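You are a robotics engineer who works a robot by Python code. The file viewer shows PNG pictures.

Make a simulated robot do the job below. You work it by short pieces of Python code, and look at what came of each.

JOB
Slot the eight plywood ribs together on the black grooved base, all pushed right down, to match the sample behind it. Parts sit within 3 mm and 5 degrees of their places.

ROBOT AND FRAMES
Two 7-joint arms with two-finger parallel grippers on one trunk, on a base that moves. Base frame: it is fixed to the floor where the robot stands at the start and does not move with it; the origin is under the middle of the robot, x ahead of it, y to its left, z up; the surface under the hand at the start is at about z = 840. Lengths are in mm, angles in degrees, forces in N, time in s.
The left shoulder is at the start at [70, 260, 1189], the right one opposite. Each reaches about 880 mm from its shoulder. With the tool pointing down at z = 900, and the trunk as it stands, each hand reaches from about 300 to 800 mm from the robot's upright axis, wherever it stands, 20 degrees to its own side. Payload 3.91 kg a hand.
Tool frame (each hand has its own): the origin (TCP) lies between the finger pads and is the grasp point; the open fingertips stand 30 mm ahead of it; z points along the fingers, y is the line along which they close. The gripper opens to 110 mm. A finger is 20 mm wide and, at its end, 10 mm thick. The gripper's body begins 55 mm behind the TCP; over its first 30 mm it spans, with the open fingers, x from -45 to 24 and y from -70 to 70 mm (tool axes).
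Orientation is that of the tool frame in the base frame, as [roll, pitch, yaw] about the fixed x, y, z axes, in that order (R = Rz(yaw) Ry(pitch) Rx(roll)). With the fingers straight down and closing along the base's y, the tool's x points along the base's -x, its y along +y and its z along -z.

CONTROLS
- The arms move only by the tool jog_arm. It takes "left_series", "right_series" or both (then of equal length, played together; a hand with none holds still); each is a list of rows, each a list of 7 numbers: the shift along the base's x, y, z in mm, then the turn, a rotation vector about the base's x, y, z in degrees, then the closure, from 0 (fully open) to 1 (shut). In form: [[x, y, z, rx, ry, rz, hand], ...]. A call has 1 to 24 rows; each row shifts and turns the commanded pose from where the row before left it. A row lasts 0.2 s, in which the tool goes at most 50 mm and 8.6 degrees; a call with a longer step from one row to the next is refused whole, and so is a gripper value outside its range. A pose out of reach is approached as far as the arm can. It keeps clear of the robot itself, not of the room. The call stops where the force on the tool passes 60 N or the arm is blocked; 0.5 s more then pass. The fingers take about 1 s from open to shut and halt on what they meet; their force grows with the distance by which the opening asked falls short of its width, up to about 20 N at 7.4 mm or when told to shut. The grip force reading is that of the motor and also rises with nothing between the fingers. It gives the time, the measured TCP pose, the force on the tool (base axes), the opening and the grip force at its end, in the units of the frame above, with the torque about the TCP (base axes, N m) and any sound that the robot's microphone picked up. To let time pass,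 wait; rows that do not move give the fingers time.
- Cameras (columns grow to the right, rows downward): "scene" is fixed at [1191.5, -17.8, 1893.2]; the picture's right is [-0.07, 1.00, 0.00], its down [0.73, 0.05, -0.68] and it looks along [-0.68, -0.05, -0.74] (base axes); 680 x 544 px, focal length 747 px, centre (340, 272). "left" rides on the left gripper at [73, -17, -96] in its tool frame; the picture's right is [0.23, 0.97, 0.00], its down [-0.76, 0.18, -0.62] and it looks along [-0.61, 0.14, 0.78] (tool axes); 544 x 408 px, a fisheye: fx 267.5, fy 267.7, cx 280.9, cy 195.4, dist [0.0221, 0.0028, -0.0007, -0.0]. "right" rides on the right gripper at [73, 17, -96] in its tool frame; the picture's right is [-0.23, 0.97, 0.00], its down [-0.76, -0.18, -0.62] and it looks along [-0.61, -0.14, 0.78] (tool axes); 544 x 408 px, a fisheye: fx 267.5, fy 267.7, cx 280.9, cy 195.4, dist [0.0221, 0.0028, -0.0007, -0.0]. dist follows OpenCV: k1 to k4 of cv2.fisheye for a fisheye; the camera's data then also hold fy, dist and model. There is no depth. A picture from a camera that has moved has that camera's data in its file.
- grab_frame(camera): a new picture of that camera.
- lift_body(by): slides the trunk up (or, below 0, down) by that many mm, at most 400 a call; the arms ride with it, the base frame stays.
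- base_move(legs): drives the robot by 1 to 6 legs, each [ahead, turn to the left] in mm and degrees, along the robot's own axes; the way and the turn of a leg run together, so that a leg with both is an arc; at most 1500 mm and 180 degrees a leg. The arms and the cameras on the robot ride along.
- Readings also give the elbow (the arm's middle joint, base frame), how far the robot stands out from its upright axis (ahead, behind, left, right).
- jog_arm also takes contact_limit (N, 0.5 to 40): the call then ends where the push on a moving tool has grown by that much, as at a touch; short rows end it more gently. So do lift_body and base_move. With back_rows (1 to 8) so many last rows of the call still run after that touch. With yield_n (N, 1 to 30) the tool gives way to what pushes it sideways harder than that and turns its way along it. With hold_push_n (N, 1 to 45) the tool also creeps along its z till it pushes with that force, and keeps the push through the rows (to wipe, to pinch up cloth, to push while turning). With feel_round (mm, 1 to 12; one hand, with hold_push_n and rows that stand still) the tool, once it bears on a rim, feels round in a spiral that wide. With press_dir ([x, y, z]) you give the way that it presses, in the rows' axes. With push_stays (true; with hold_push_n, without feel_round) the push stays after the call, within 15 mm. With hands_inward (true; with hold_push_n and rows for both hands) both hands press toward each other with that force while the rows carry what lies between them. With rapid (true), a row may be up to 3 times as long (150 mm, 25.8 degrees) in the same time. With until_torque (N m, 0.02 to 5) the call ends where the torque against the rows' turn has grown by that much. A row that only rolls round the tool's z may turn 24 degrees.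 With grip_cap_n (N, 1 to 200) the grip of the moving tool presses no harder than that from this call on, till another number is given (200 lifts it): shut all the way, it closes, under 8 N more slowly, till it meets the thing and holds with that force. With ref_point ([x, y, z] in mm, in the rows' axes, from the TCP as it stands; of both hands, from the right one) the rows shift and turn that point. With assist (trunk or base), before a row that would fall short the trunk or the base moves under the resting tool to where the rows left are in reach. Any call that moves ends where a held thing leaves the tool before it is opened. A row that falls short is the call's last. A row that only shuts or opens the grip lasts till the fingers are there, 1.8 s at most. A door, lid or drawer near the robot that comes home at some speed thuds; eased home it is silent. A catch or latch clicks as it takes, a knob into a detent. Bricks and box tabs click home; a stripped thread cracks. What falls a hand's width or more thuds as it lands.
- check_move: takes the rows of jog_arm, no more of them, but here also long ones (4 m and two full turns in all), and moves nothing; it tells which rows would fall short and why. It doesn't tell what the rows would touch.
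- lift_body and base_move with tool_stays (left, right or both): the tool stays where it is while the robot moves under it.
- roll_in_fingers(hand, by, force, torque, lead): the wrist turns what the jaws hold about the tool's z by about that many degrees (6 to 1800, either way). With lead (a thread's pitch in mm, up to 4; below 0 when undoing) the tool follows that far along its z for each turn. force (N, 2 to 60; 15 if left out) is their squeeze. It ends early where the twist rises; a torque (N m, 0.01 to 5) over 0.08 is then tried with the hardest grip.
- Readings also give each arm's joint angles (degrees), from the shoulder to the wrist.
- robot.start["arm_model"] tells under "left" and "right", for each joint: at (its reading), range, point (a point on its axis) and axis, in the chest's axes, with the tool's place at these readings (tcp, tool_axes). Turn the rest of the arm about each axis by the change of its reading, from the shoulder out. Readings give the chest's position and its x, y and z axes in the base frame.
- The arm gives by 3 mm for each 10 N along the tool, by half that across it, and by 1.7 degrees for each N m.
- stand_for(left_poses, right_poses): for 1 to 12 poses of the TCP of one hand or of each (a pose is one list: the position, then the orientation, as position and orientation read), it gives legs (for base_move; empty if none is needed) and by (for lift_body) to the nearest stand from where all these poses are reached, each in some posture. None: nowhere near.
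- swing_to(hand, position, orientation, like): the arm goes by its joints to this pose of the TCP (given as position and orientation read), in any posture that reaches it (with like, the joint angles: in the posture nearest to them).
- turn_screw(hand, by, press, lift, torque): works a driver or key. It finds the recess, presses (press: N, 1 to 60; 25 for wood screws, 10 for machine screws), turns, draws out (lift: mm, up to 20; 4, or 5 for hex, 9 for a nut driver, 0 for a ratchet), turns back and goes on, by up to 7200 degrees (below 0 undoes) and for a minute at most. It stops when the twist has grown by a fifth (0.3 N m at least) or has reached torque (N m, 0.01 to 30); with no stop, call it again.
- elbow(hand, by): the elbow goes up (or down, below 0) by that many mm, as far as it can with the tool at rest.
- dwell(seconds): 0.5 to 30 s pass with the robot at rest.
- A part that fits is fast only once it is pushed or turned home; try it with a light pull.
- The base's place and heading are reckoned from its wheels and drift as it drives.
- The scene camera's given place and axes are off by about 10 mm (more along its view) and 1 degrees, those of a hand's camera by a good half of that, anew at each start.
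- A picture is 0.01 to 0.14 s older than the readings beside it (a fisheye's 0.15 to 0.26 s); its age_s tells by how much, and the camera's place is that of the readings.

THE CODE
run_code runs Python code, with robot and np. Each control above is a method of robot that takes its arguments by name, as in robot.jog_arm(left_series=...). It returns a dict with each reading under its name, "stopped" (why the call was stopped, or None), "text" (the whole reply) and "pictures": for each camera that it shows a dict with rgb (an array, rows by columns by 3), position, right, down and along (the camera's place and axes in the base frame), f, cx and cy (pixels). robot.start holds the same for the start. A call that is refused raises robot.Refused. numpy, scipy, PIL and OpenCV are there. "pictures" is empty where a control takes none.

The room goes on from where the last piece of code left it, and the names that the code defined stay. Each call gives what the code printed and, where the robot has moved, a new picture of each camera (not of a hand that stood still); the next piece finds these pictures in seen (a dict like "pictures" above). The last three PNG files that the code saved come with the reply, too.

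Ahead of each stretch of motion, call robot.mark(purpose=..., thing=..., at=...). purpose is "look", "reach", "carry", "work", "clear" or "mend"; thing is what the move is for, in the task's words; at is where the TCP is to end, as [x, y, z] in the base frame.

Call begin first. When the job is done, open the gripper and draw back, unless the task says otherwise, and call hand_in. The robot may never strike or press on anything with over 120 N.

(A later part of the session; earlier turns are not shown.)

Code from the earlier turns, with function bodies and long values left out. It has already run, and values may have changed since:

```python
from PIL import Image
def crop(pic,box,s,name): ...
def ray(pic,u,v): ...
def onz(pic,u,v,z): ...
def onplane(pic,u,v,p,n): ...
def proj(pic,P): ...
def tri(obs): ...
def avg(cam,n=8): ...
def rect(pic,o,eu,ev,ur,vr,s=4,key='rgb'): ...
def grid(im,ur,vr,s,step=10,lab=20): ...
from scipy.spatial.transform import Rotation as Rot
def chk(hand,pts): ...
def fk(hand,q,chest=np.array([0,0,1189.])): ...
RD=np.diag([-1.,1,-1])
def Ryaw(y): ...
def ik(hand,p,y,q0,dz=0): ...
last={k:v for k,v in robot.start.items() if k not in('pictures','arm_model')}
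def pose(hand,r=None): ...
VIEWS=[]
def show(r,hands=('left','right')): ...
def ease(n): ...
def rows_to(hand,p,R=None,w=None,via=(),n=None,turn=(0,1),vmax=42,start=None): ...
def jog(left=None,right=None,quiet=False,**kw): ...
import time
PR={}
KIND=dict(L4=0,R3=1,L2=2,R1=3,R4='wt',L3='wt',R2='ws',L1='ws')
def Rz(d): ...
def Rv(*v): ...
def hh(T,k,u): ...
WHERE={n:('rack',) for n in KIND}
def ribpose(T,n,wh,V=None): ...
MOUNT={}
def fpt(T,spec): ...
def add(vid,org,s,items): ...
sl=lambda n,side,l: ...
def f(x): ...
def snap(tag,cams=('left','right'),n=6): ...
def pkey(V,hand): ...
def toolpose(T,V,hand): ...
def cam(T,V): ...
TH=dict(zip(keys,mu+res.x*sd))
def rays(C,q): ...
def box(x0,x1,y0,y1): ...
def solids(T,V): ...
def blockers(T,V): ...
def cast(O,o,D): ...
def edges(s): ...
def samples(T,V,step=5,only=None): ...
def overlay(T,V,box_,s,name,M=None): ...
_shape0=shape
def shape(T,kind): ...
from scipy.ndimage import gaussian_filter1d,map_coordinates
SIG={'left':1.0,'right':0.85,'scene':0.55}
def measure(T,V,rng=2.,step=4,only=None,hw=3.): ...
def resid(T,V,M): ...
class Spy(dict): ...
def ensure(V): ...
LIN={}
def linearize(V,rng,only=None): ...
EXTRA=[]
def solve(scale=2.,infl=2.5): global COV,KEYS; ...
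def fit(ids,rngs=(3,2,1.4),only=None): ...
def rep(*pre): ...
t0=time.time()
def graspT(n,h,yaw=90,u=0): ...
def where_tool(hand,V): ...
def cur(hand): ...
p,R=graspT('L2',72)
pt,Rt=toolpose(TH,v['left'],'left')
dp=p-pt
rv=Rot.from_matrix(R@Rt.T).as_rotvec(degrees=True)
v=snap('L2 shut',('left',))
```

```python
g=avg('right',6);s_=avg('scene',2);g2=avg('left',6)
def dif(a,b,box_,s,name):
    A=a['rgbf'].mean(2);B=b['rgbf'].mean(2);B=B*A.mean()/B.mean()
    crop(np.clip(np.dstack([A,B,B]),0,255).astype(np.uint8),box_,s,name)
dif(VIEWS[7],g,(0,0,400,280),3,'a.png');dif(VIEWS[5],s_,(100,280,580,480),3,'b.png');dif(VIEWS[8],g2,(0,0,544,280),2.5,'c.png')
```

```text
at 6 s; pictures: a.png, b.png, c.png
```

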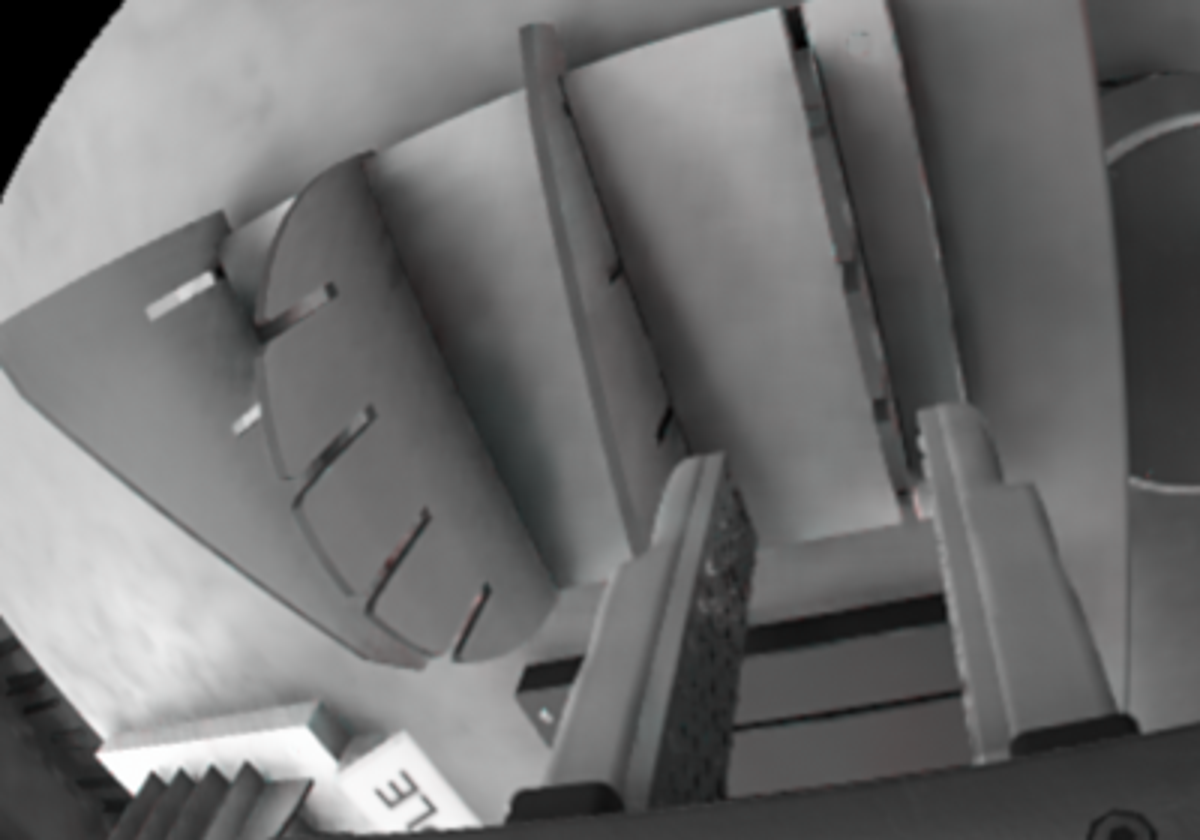

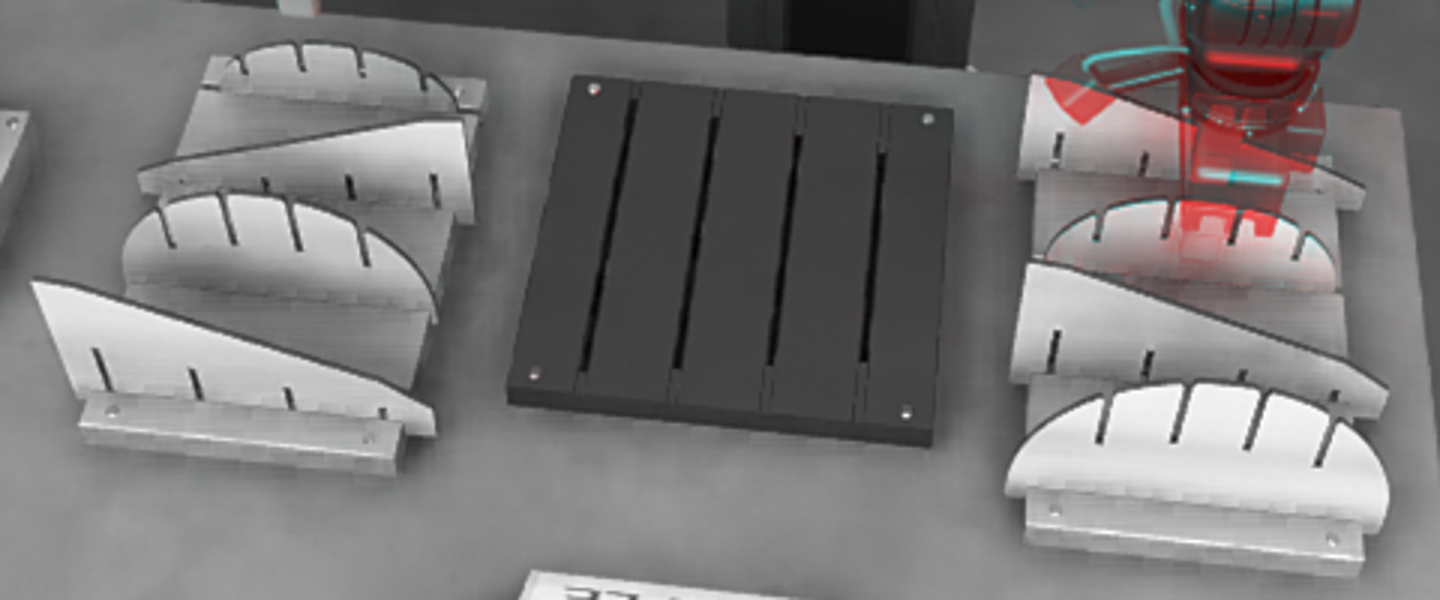

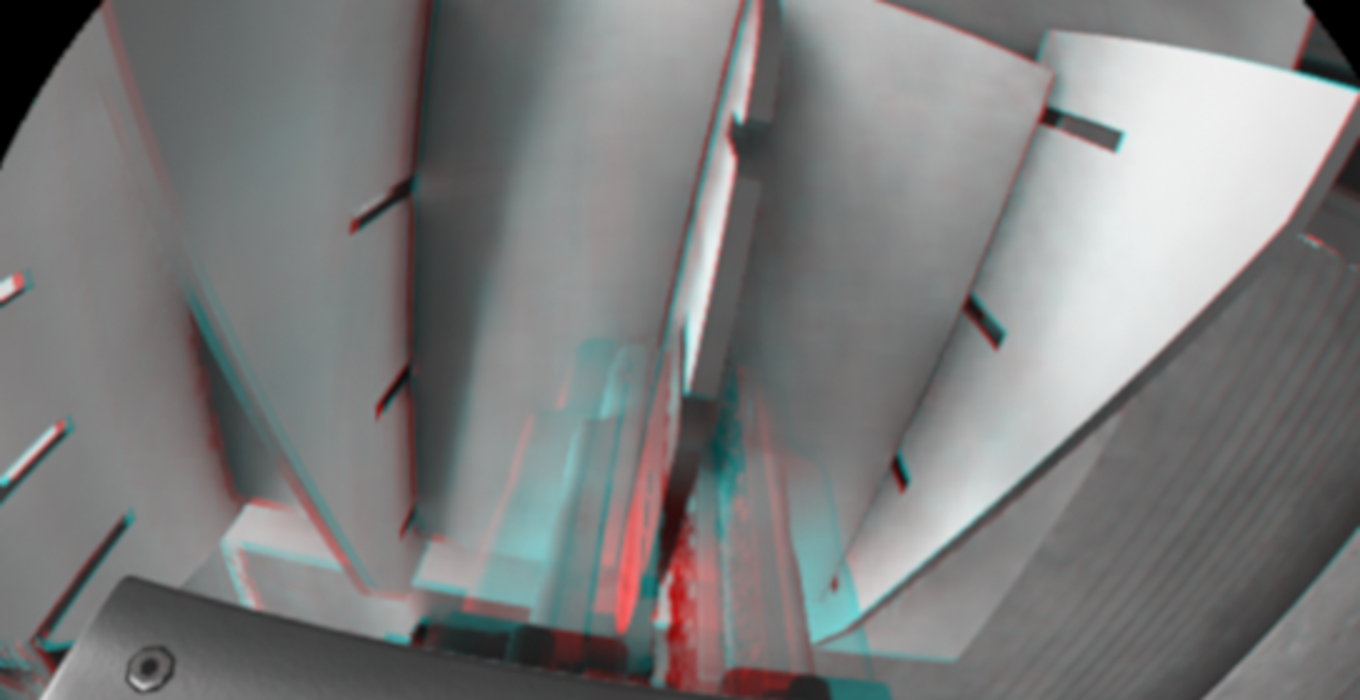

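```python
def dwell(s=.5,hands=('left','right')):
    d=robot.dwell(seconds=s);last.update({k:v_ for k,v_ in d.items() if k!='pictures'});show(d,hands);print('  mean F',[d.get(h+'_mean force') for h in hands]);return d
dwell(.5)
del LIN[9];solve()
v=snap('L2 shut b',('left',));fit([v['left']['id']]);print(where_tool('left',v['left']),graspT('L2',72)[0],v['left']['state']['left_cp']);rep('pleft','left')
overlay(TH,v['left'],(20,0,520,280),2.5,'a.png');dif(VIEWS[9],v['left'],(0,0,544,280),2.5,'c.png')
```

```text
t 6.8 stopped None
  left [460.4, 188.4, 920.5] [180.0, -0.3, -93.2] F [-0.4, -0.3, 0.0] T [0.0, 0.02, -0.01] w 3.3 20.6
  right [369.9, -309.1, 999.8] [-179.9, 0.2, -92.8] F [0.2, 0.0, -0.1] T [0.01, 0.0, 0.0] w 32.1 0.0
  mean F [[0.59, -0.26, -0.19], [-0.54, -0.22, 0.05]]
views L2 shut b {'left': 10}
fit {10: (432, 0.44)}
(array([460.21, 187.58, 920.94]), array([ 0.14,  0.2 , 86.69])) [460.55 188.15 918.56] [458.66 186.64 920.81]
left.tx 6.39±0.42; left.rx -0.28±0.05; left.ty -0.18±1.39; left.ry 0.07±0.07; left.tz 6.49±1.72; left.rz 0.38±0.07; left.f 0.01±0.09; pleft0.0.x -0.16±0.44; pleft0.0.rx -0.01±0.05; pleft0.0.y 0.15±0.44; pleft0.0.ry 0.06±0.06; pleft0.0.z -0.29±0.32; pleft0.0.rz -0.04±0.05; pleft4.0.x 0.22±0.27; pleft4.0.rx -0.03±0.05; pleft4.0.y 1.01±0.27; pleft4.0.ry -0.02±0.05; pleft4.0.z -0.73±0.24; pleft4.0.rz 0.12±0.04; pleft5.6.x 0.06±0.26; pleft5.6.rx 0.04±0.05; pleft5.6.y -0.01±0.26; pleft5.6.ry -0.08±0.05; pleft5.6.z 0.54±0.25; pleft5.6.rz -0.01±0.04; pleft6.3.x 0.00±0.45; pleft6.3.rx 0.00±0.08; pleft6.3.y 0.00±0.45; pleft6.3.ry 0.00±0.08; pleft6.3.z 0.00±0.45; pleft6.3.rz 0.00±0.08; pleft6.8.x -0.19±0.26; pleft6.8.rx 0.05±0.05; pleft6.8.y -0.82±0.26; pleft6.8.ry 0.11±0.05; pleft6.8.z 0.44±0.25; pleft6.8.rz -0.07±0.04
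at 7 s; pictures: scene, a.png, c.png
```

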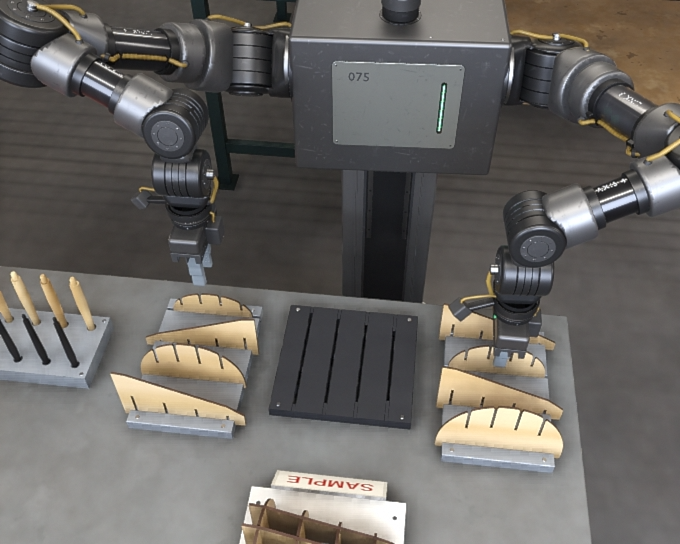

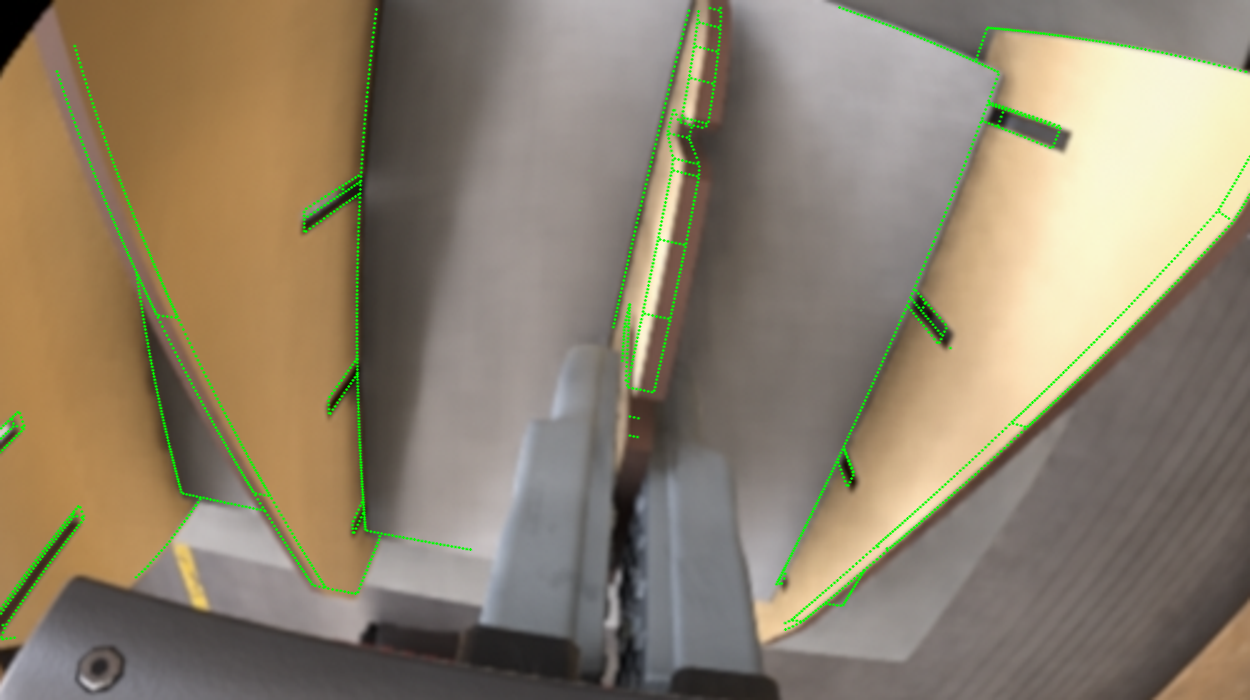

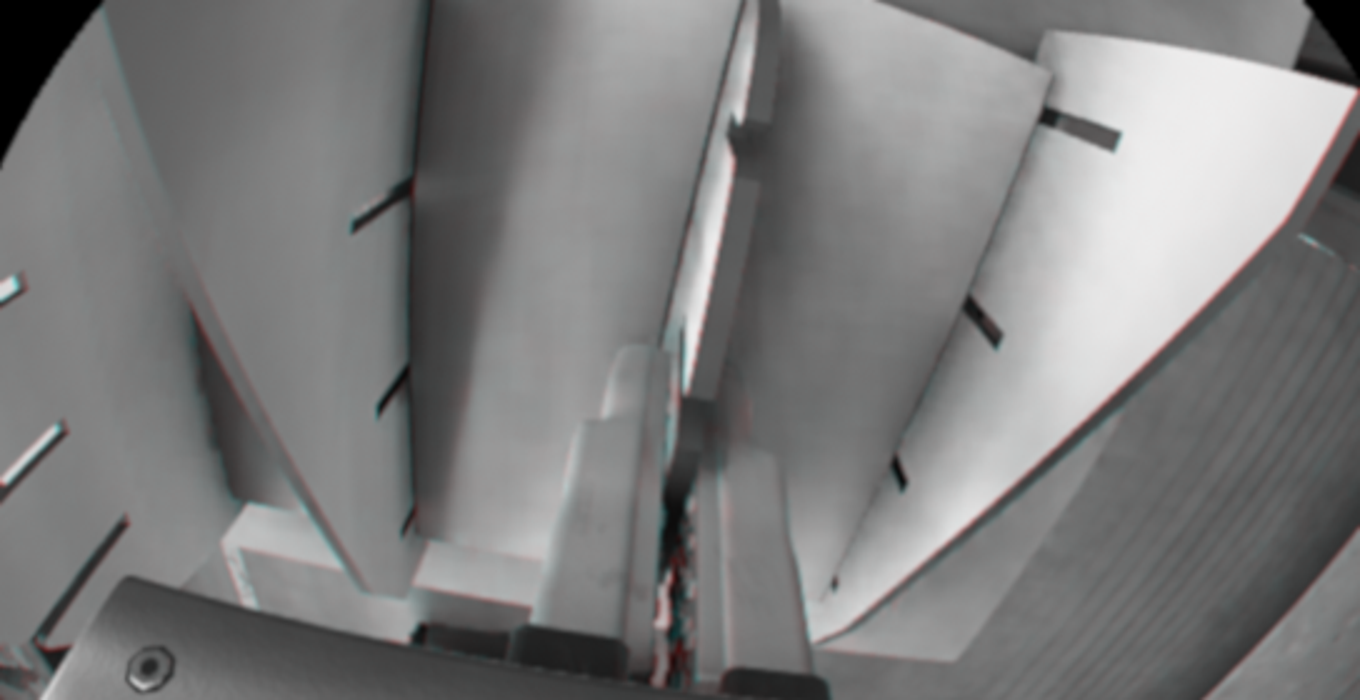

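```python
def ensure(V):
    hs={V['cam']}|{w[1] for w in V['where'].values() if w and w[0]=='hand'}
    for h in hs-{'scene'}:
        k=pkey(V,h)
        for a in 'xyz':
            if k+'.'+a not in PR: PR[k+'.'+a]=(0,1.0);PR[k+'.r'+a]=(0,.2);TH[k+'.'+a]=0.;TH[k+'.r'+a]=0.
for k in PR:
    if k.startswith(('pleft','pright')): PR[k]=(0,.2 if k[-2]=='r' else 1.)
def posefit(V,rngs=(6,4,3,2),extra=(),only=None):
    ensure(V);k=pkey(V,V['cam']);ks=[k+'.'+a for a in('x','y','z','rx','ry','rz')]+list(extra)
    for rng in rngs:
        M=measure(TH,V,rng,step=6,only=only);r0=resid(TH,V,M);J=[]
        for k in ks:
            T2=dict(TH);T2[k]+=1e-3;J.append((resid(T2,V,M)-r0)/1e-3)
        J=np.array(J).T;x0=np.array([TH[k] for k in ks]);m=np.array([PR[k][0] for k in ks]);s=np.array([PR[k][1] for k in ks])*1.5;x=x0.copy()
        for sc in(rng,rng,rng/2,rng/3,rng/4,rng/5):
            r=r0+J@(x-x0);w=1/(M['sg']*2)**2/(1+(r/sc)**2)
            x=x-np.linalg.solve(J.T@(J*w[:,None])+np.diag(1/s**2),J.T@(w*r)+(x-m)/s**2)
        TH.update(zip(ks,x.tolist()))
del LIN[10];solve()
for i in(3,8,9,10): posefit(VIEWS[i])
fit([0,1,2,3,6,7,8,9,10],(2,1.4));rep('pleft','left','B.','pright','right','L2')
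for i in(3,6,8,9,10): V=VIEWS[i];print(i,where_tool('left',V),V['state']['left_position'],V['state']['left_cp'])
overlay(TH,v['left'],(20,0,520,280),2.5,'a.png')
```

```text
fit {0: (1143, 0.21), 1: (602, 0.16), 2: (1504, 0.21), 3: (696, 0.18), 6: (697, 0.17), 7: (712, 0.18), 8: (796, 0.21), 9: (520, 0.29), 10: (511, 0.27)}
left.tx 5.68±0.76; left.rx -0.24±0.09; left.ty 0.30±1.50; left.ry 0.28±0.12; left.tz 6.64±1.77; left.rz 0.43±0.13; left.f -0.10±0.09; right.tx 0.63±1.00; right.rx 0.48±0.15; right.ty 0.23±1.60; right.ry 0.20±0.16; right.tz 1.07±1.90; right.rz 0.16±0.17; right.f -0.05±0.12; B.x 451.22±0.67; B.y -62.71±0.67; B.yaw -3.17±0.13; B.z 860.43±2.16; B.hx 110.73±0.21; B.hy 115.25±0.22; L2.rack.u 0.11±0.11; L2.rack.n -0.01±0.08; L2.rack.lean -0.03±0.07; L2.rack.yaw -0.07±0.03; pleft0.0.x -0.37±0.95; pleft0.0.rx -0.21±0.09; pleft0.0.y 0.32±0.96; pleft0.0.ry 0.05±0.10; pleft0.0.z -0.49±0.55; pleft0.0.rz -0.07±0.09; pright0.0.x 0.55±0.95; pright0.0.rx 0.00±0.15; pright0.0.y -0.30±0.96; pright0.0.ry -0.04±0.15; pright0.0.z -0.10±0.75; pright0.0.rz 0.06±0.14; pleft4.0.x -0.39±0.45; pleft4.0.rx 0.02±0.09; pleft4.0.y 0.80±0.45; pleft4.0.ry -0.18±0.09; pleft4.0.z -0.93±0.42; pleft4.0.rz 0.12±0.08; pright4.0.x -0.34±0.96; pright4.0.rx -0.07±0.15; pright4.0.y -0.50±0.95; pright4.0.ry 0.03±0.15; pright4.0.z 0.07±0.74; pright4.0.rz -0.06±0.14; pleft5.6.x -0.65±0.45; pleft5.6.rx 0.11±0.09; pleft5.6.y -0.37±0.45; pleft5.6.ry -0.26±0.08; pleft5.6.z 0.48±0.43; pleft5.6.rz -0.01±0.08; pleft6.3.x 0.70±0.45; pleft6.3.rx -0.07±0.09; pleft6.3.y -0.52±0.45; pleft6.3.ry 0.51±0.09; pleft6.3.z 0.57±0.43; pleft6.3.rz 0.13±0.08; pleft6.8.x 0.68±0.45; pleft6.8.rx -0.01±0.09; pleft6.8.y -0.64±0.45; pleft6.8.ry 0.35±0.09; pleft6.8.z 1.15±0.43; pleft6.8.rz 0.08±0.08; pleft3.5.x -0.25±0.45; pleft3.5.rx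 0.02±0.09; pleft3.5.y 1.23±0.45; pleft3.5.ry -0.18±0.09; pleft3.5.z -0.99±0.42; pleft3.5.rz -0.28±0.08
3 (array([ 462.75,  178.23, 1008.41]), array([ 0.07, -0.16, 87.02])) [463.0, 177.0, 1009.4] [ 460.76  177.77 1010.34]
6 (array([ 462.61,  178.2 , 1008.27]), array([ 0.04, -0.16, 87.34])) [463.0, 177.4, 1009.2] [ 460.79  178.19 1010.14]
8 (array([461.15, 187.53, 918.98]), array([-0.36, -0.29, 86.84])) [461.8, 187.9, 918.5] [459.63 186.29 919.37]
9 (array([461.1 , 187.88, 920.97]), array([ 0.56,  0.35, 86.9 ])) [460.4, 188.4, 920.4] [458.7  186.53 920.71]
10 (array([461.08, 187.76, 921.65]), array([ 0.37,  0.27, 86.85])) [460.4, 188.4, 920.5] [458.66 186.64 920.81]
at 7 s; pictures: a.png
```

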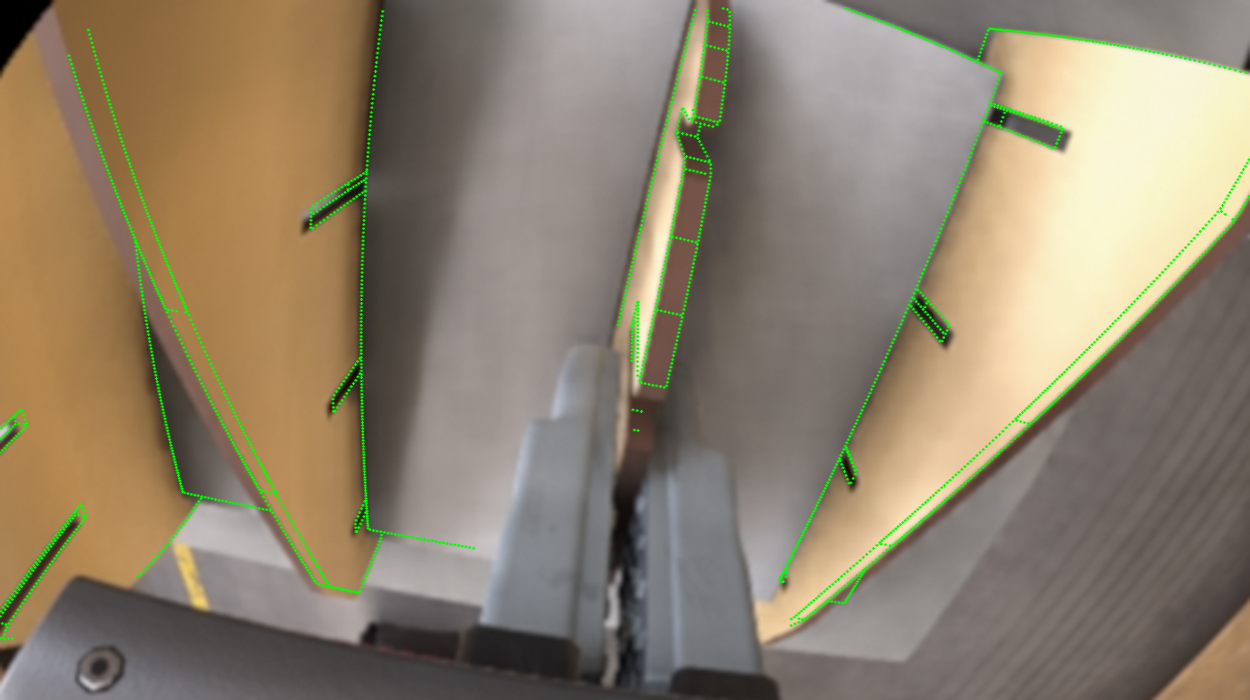

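```python
TH0=dict(TH)
for i in(8,10):
    for only in(('RL',),('L1','L3','L4'),('L2',)):
        TH.update(TH0);posefit(VIEWS[i],(6,4,3,2,1.4),only=only);M=measure(TH,VIEWS[i],1.4,only=only);print(i,only,where_tool('left',VIEWS[i]),len(M['sh']),M['sh'].std())
TH.update(TH0)
def side(Vs,box_,s,name,ax=1):
    ims=[np.array(Image.fromarray(V['rgb']).crop(box_).resize((int((box_[2]-box_[0])*s),int((box_[3]-box_[1])*s)),Image.BICUBIC)) for V in Vs]
    Image.fromarray(np.concatenate(ims,ax)).save(name)
side([VIEWS[8],VIEWS[10]],(380,0,544,80),7,'a.png',0);side([VIEWS[8],VIEWS[10]],(40,50,204,130),7,'b.png',0)
side([VIEWS[5],s_],(430,295,570,400),5,'c.png',1)
```

```text
8 ('RL',) (array([460.97, 187.22, 918.65]), array([-0.52, -0.43, 86.78])) 194 0.2897216492193973
8 ('L1', 'L3', 'L4') (array([461.3 , 187.6 , 918.94]), array([-0.23, -0.28, 86.85])) 466 0.24723008481937261
8 ('L2',) (array([461.16, 187.4 , 919.34]), array([-0.22, -0.16, 86.89])) 137 0.27861392936702817
10 ('RL',) (array([460.42, 187.35, 918.19]), array([-0.08,  0.21, 86.81])) 180 0.43376459883782004
10 ('L1', 'L3', 'L4') (array([460.72, 187.61, 921.76]), array([ 0.08,  0.24, 86.83])) 344 0.3277054318093361
10 ('L2',) (array([460.94, 187.4 , 919.73]), array([ 0.03,  0.22, 86.8 ])) 63 0.21431461687313832
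at 7 s; pictures: a.png, b.png, c.png
```

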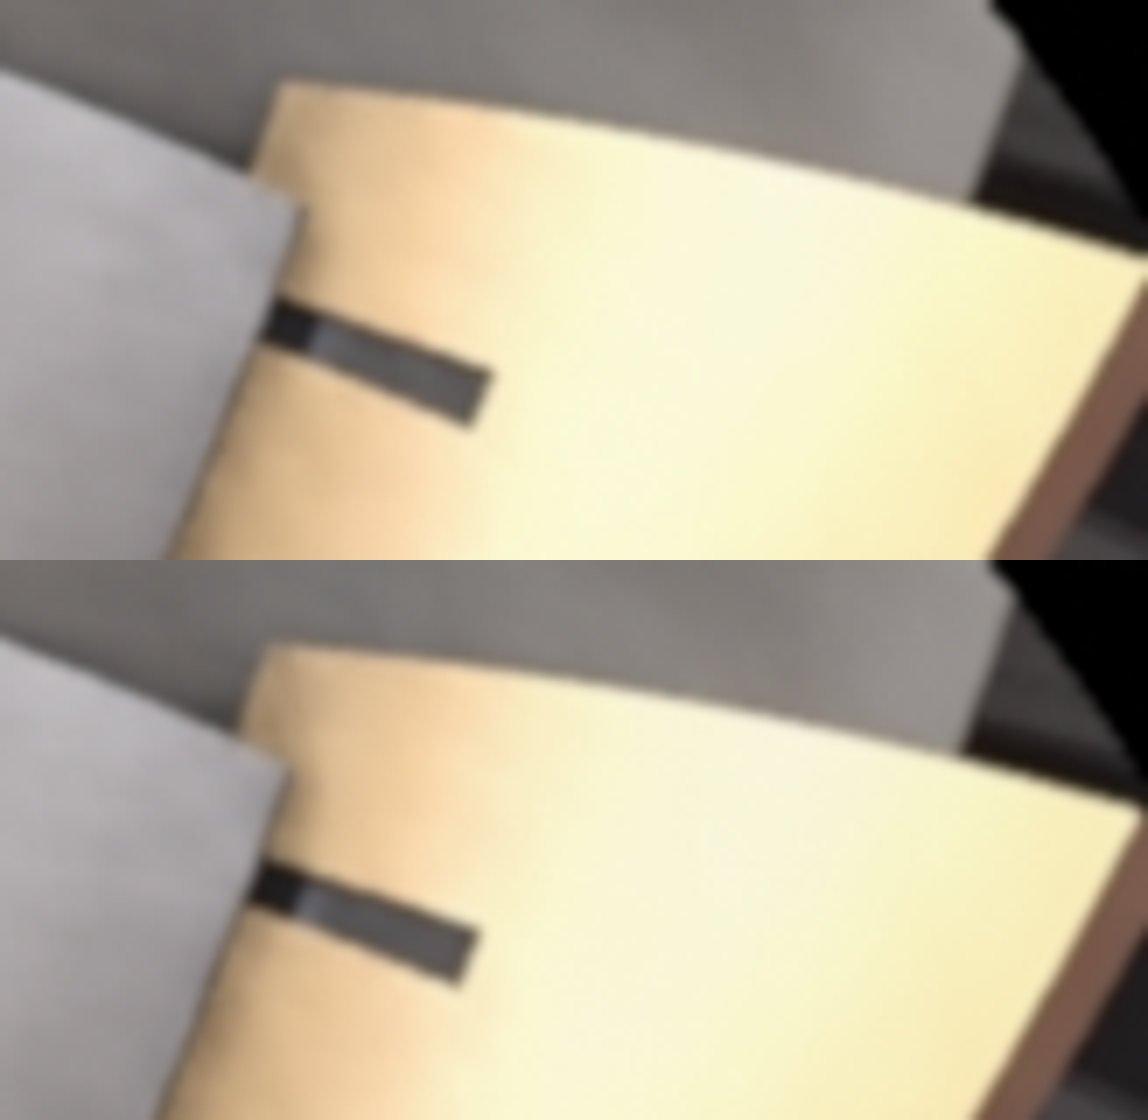

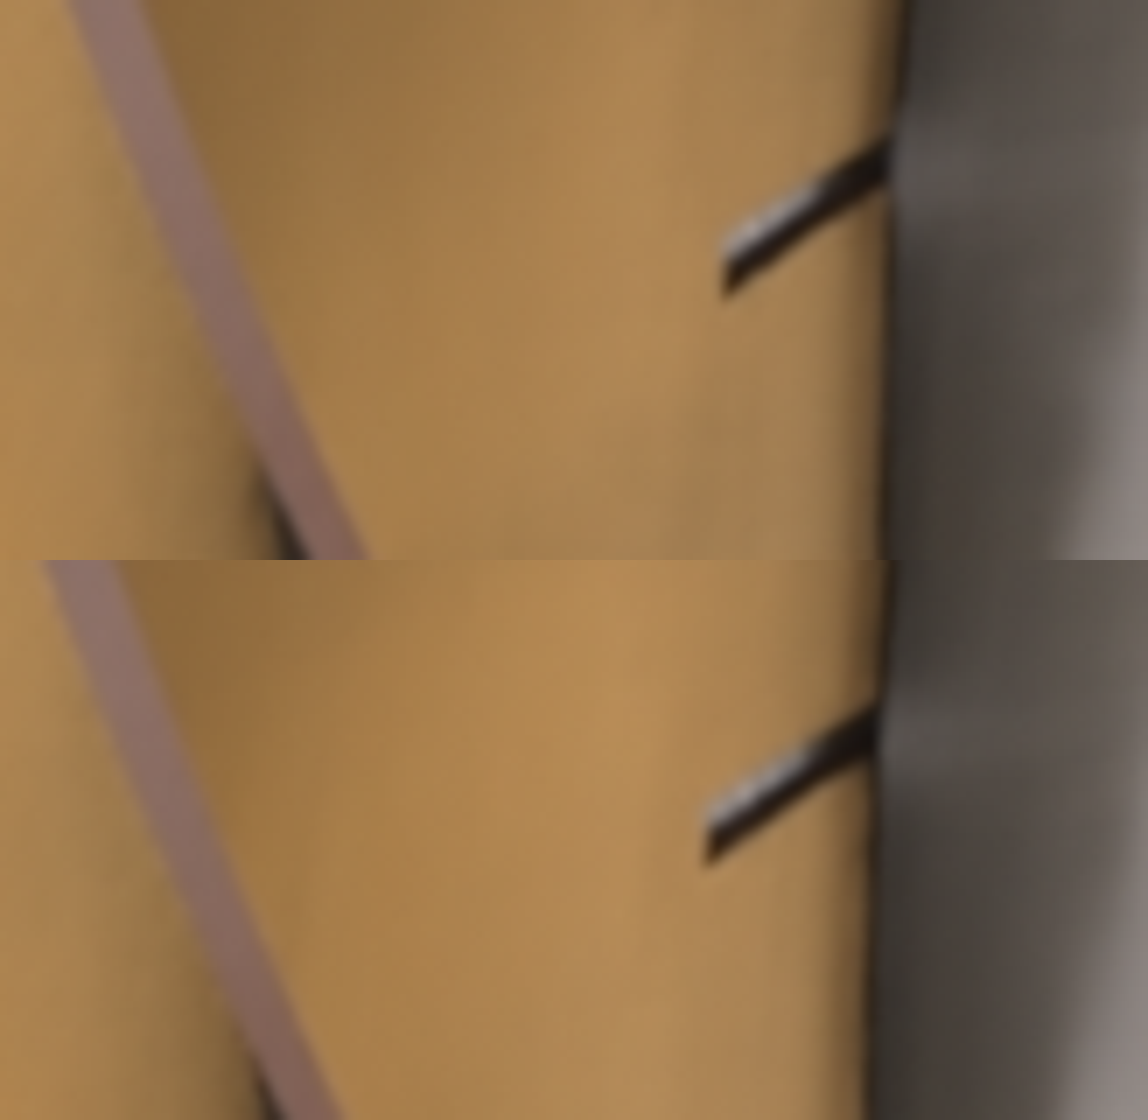

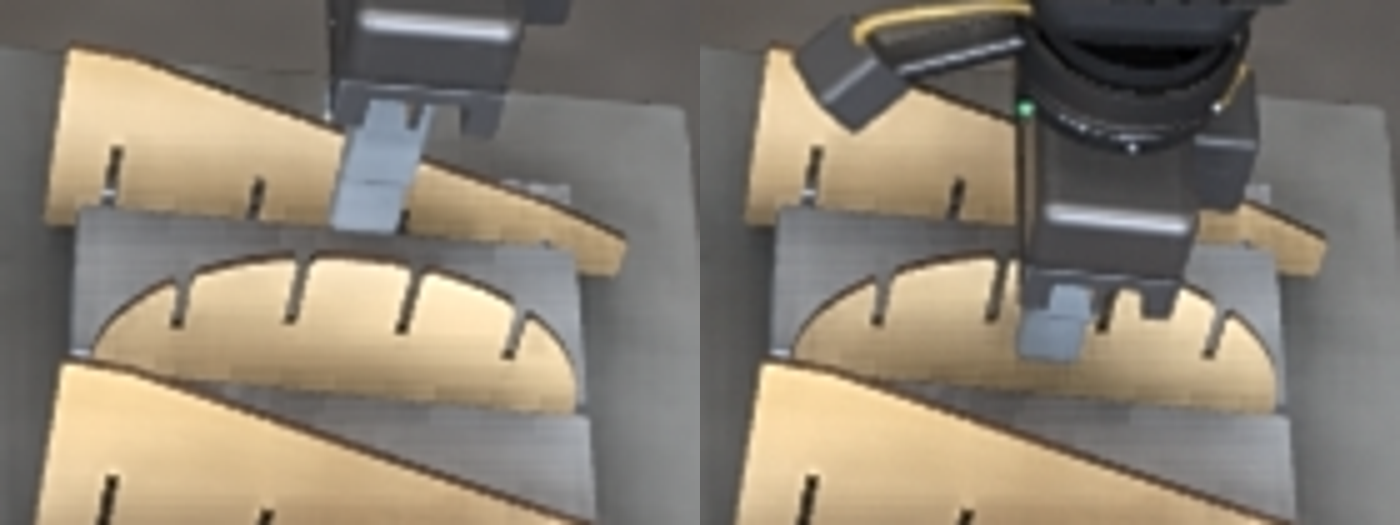

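```python
def score(V,only=None):
    M=measure(TH,V,1.4,step=6,only=only);return float(np.exp(-(M['sh']/.5)**2/2).sum())
def multifit(V,extra=(),starts=((0,0,0),(0,0,-2.5),(0,0,2.5)),only=None):
    ensure(V);k=pkey(V,V['cam']);T0=dict(TH);best=None;sc=[]
    for s in starts:
        TH.update(T0)
        for a,x in zip('xyz',s): TH[k+'.'+a]=float(x);TH[k+'.r'+a]=0.
        posefit(V,(4,3,2),extra,only);c=score(V,only);sc.append(round(c))
        if best is None or c>best[0]: best=(c,dict(TH))
    TH.update(best[1]);print('scores',sc)
del LIN[9],LIN[10];solve();fit([0,1,2,3,6,7,8],(2,))
for i in(9,10): multifit(VIEWS[i])
fit([9,10],(2,1.4));rep('pleft','left','B.','L2')
for i in(0,3,6,8,9,10): V=VIEWS[i];print(i,where_tool('left',V),V['state']['left_position'],V['state']['left_cp'],V['state']['left_joint angles'])
overlay(TH,v['left'],(20,0,520,280),2.5,'a.png')
```

```text
fit {0: (1212, 0.25), 1: (627, 0.17), 2: (1527, 0.21), 3: (695, 0.16), 6: (701, 0.16), 7: (710, 0.17), 8: (811, 0.22)}
scores [265, 380, 264]
scores [257, 384, 270]
fit {9: (711, 0.24), 10: (713, 0.24)}
left.tx 6.25±0.76; left.rx -0.27±0.09; left.ty -0.52±1.50; left.ry 0.14±0.12; left.tz 7.75±1.77; left.rz 0.32±0.13; left.f -0.21±0.09; B.x 451.24±0.67; B.y -62.45±0.67; B.yaw -3.17±0.13; B.z 860.79±2.16; B.hx 110.59±0.21; B.hy 115.20±0.22; L2.rack.u -0.01±0.10; L2.rack.n 0.02±0.08; L2.rack.lean -0.14±0.07; L2.rack.yaw -0.09±0.03; pleft0.0.x -0.11±0.95; pleft0.0.rx -0.04±0.09; pleft0.0.y 0.18±0.96; pleft0.0.ry 0.07±0.10; pleft0.0.z 0.24±0.55; pleft0.0.rz -0.06±0.09; pleft4.0.x -0.31±0.45; pleft4.0.rx 0.03±0.09; pleft4.0.y 0.80±0.45; pleft4.0.ry -0.08±0.09; pleft4.0.z 0.22±0.42; pleft4.0.rz 0.13±0.08; pleft5.6.x -0.51±0.45; pleft5.6.rx 0.10±0.09; pleft5.6.y -0.33±0.45; pleft5.6.ry -0.20±0.08; pleft5.6.z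 1.85±0.43; pleft5.6.rz 0.00±0.08; pleft6.3.x 0.43±0.45; pleft6.3.rx -0.06±0.09; pleft6.3.y -0.70±0.45; pleft6.3.ry 0.27±0.09; pleft6.3.z -1.62±0.43; pleft6.3.rz 0.10±0.08; pleft6.8.x 0.43±0.45; pleft6.8.rx -0.01±0.09; pleft6.8.y -0.80±0.45; pleft6.8.ry 0.14±0.09; pleft6.8.z -1.10±0.43; pleft6.8.rz 0.07±0.08; pleft3.5.x -0.17±0.45; pleft3.5.rx 0.03±0.09; pleft3.5.y 1.24±0.45; pleft3.5.ry -0.08±0.09; pleft3.5.z 0.16±0.42; pleft3.5.rz -0.27±0.08
0 (array([ 373.49,  100.18, 1162.34]), array([-0.02,  0.03,  0.05])) [373.6, 100.0, 1162.1] [ 371.34  100.77 1161.66] [127.0, 17.8, -84.4, 122.4, -83.6, 38.5, -161.3]
3 (array([ 462.83,  178.24, 1009.56]), array([ 0.17, -0.17, 87.03])) [463.0, 177.0, 1009.4] [ 460.76  177.77 1010.34] [116.5, 25.8, -110.7, 117.9, -71.3, 17.2, -92.0]
6 (array([ 462.69,  178.2 , 1009.42]), array([ 0.15, -0.17, 87.35])) [463.0, 177.4, 1009.2] [ 460.79  178.19 1010.14] [116.5, 25.8, -110.7, 118.0, -71.3, 17.2, -92.1]
8 (array([461.29, 187.57, 920.35]), array([-0.31, -0.27, 86.85])) [461.8, 187.9, 918.5] [459.63 186.29 919.37] [106.3, 25.9, -115.9, 117.4, -67.0, 4.5, -94.0]
9 (array([460.83, 187.7 , 918.78]), array([ 0.32,  0.33, 86.88])) [460.4, 188.4, 920.4] [458.7  186.53 920.71] [106.2, 26.3, -115.8, 117.6, -66.8, 4.7, -94.2]
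10 (array([460.83, 187.6 , 919.4 ]), array([ 0.17,  0.26, 86.83])) [460.4, 188.4, 920.5] [458.66 186.64 920.81] [106.2, 26.3, -115.8, 117.6, -66.8, 4.7, -94.2]
at 7 s; pictures: a.png
```

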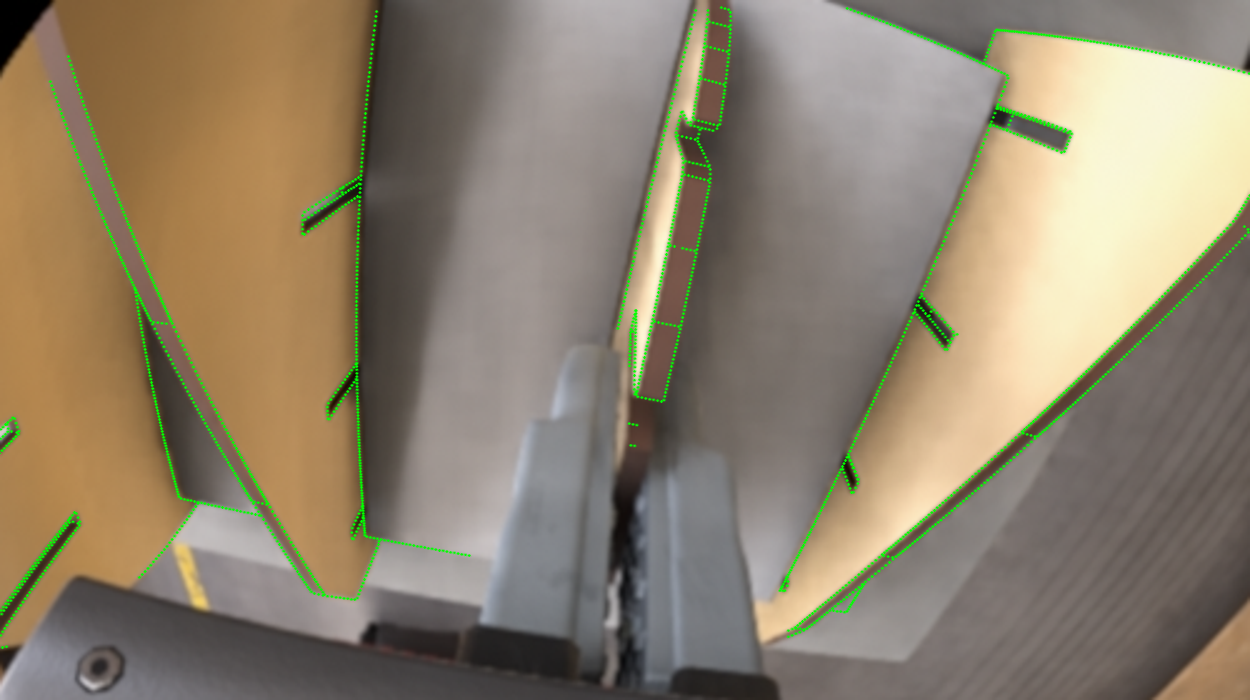

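```python
def take(n,hand,V,tag=''):
    p,R=ribpose(TH,n,V['where'][n],V);pt,Rt=toolpose(TH,V,hand);k=n+'.h'+tag
    p0=Rt.T@(p-pt);R0_=Rt.T@R;print('in hand',p0,Rot.from_matrix(R0_@np.round(R0_).T).as_rotvec(degrees=True))
    for a,s in dict(x=.4,y=.4,z=.4,rx=.4,ry=.4,rz=.3).items(): PR[k+'.'+a]=(0,s);TH[k+'.'+a]=0.
    WHERE[n]=('hand',hand,p0,R0_,k)
def addbase(n):
    for a,s in dict(u=.4,n=.3,z=.7,yaw=.2,lean=1.,pitch=.4).items():
        if n+'.base.'+a not in PR: PR[n+'.base.'+a]=(0,s);TH[n+'.base.'+a]=0.
def inhand(n):
    _,hand,p0,R0_,k=WHERE[n];D=Rv(TH[k+'.rx'],TH[k+'.ry'],TH[k+'.rz']);return D@p0+[TH[k+'.x'],TH[k+'.y'],TH[k+'.z']],D@R0_
def placeT(n,dest,up=0):
    addbase(n);p,R=ribpose(TH,n,dest);p0,R0_=inhand(n);Rt=R@R0_.T
    return p-Rt@p0+[0,0,up],Rt
take('L2','left',VIEWS[10])
def flip(n):
    w=WHERE[n];WHERE[n]=(w[0],w[1],w[2],w[3]@np.diag([-1.,1,-1]),w[4])
flip('L2')
p,R=placeT('L2',('base',),24);print(p,Rot.from_matrix(R@RD).as_euler('xyz',degrees=True))
s0=cur('left')
rows=rows_to('left',p,R,via=[s0[0]+[0,0,70],s0[0]+[0,0,150],p+[0,30,125],p+[0,0,30]],turn=(.27,.9),n=24,start=s0)
print(np.cumsum(np.array(rows),0)[:,:6].round(0))
print(robot.check_move(left_series=rows)['text'])
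```

```text
in hand [-0.82  0.52 72.46] [ 0.31 -0.26  0.13]
[453.16 -36.53 943.19] [  0.31   0.26 176.96]
[[   0.    0.    8.   -0.    0.    0.]
 [   0.    0.   18.   -0.    0.    0.]
 [   0.    0.   30.   -0.    0.    0.]
 [   0.    0.   44.   -0.    0.    0.]
 [   0.    0.   61.   -0.    0.    0.]
 [   0.    0.   80.   -0.    0.    0.]
 [   0.    0.  100.   -0.    0.    0.]
 [  -0.   -2.  121.   -0.    0.    1.]
 [  -1.  -18.  137.   -0.    0.    9.]
 [  -2.  -41.  145.   -0.    0.   17.]
 [  -2.  -65.  148.   -0.    0.   25.]
 [  -3.  -90.  149.   -0.    0.   33.]
 [  -4. -115.  148.   -0.    0.   41.]
 [  -5. -139.  146.   -0.    0.   49.]
 [  -6. -162.  141.   -0.    0.   57.]
 [  -7. -183.  132.   -0.    0.   65.]
 [  -7. -200.  118.   -0.    0.   72.]
 [  -7. -210.  100.   -0.    0.   78.]
 [  -7. -215.   83.   -0.    0.   84.]
 [  -7. -220.   67.   -0.    0.   90.]
 [  -7. -223.   52.   -0.    0.   90.]
 [  -7. -225.   40.   -0.    0.   90.]
 [  -7. -225.   30.   -0.    0.   90.]
 [  -7. -225.   23.   -0.    0.   90.]]
every row is in reach
at 7 s; pictures: scene
```

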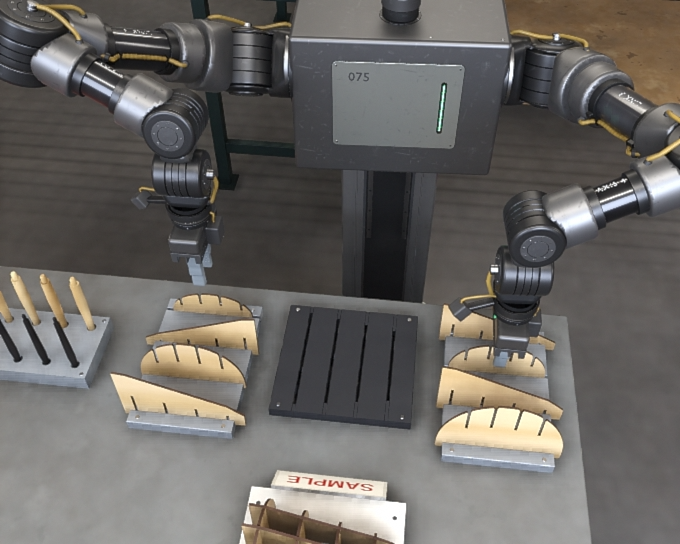

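```python
robot.mark(purpose='carry',thing='160 mm round plywood rib to its groove in the black base',at=(p-[0,0,24]).round(1).tolist())
jog(left=rows)
def hk(n): return [WHERE[n][4]+'.'+a for a in('x','y','z','rx','ry','rz')]
def err(n,dest,V):
    p,R=ribpose(TH,n,V['where'][n],V);q,Q=ribpose(TH,n,dest);B=Rz(TH['B.yaw'])
    e=B.T@(p-q);a=B.T@Rot.from_matrix(R@Q.T).as_rotvec(degrees=True);print('ERR',n,'pos',e,'rot',a);return e,a
v=snap('L2 hover',('left','scene','right'));multifit(v['left'],hk('L2'));fit([v['left']['id'],v['scene']['id']],(2,1.4));err('L2',('base',),v['left'])
rep(pkey(v['left'],'left'),'left','B.','L2.h','g')
overlay(TH,v['left'],(0,0,544,290),2.5,'a.png');crop(v['left'],(0,0,544,290),2.5,'b.png');crop(v['scene'],(260,270,440,440),5,'c.png')
```

```text
t 12.0 stopped None
  left [451.0, -36.2, 941.5] [179.6, -0.5, -3.3] F [-0.1, 0.4, -1.0] T [-0.04, 0.01, 0.0] w 3.3 20.1
   ["left joints allow a turn about the tool's z of: [190.0, -160.0]"]
views L2 hover {'left': 11, 'scene': 12, 'right': 13}
scores [609, 613, 611]
fit {11: (1146, 0.29), 12: (1362, 0.22)}
ERR L2 pos [-0.04  1.02 24.88] rot [-0.13 -0.07 -0.23]
left.tx 6.43±0.36; left.rx -0.22±0.08; left.ty -1.45±0.61; left.ry 0.12±0.10; left.tz 8.29±0.84; left.rz 0.36±0.11; left.f 0.00±0.07; B.x 450.70±0.47; B.y -62.68±0.46; B.yaw -3.23±0.11; B.z 859.00±1.01; gw 4.66±0.05; gend -0.12±0.20; B.hx 110.55±0.19; B.hy 115.10±0.19; L2.h.x 0.28±0.33; L2.h.y -0.03±0.33; L2.h.z -0.05±0.39; L2.h.rx -0.17±0.10; L2.h.ry 0.08±0.36; L2.h.rz 0.05±0.14; pleft12.0.x 1.29±0.56; pleft12.0.rx 0.01±0.08; pleft12.0.y 0.61±0.56; pleft12.0.ry -0.03±0.09; pleft12.0.z 0.68±0.39; pleft12.0.rz 0.07±0.08
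at 12 s; pictures: scene, left, a.png, b.png, c.png
```

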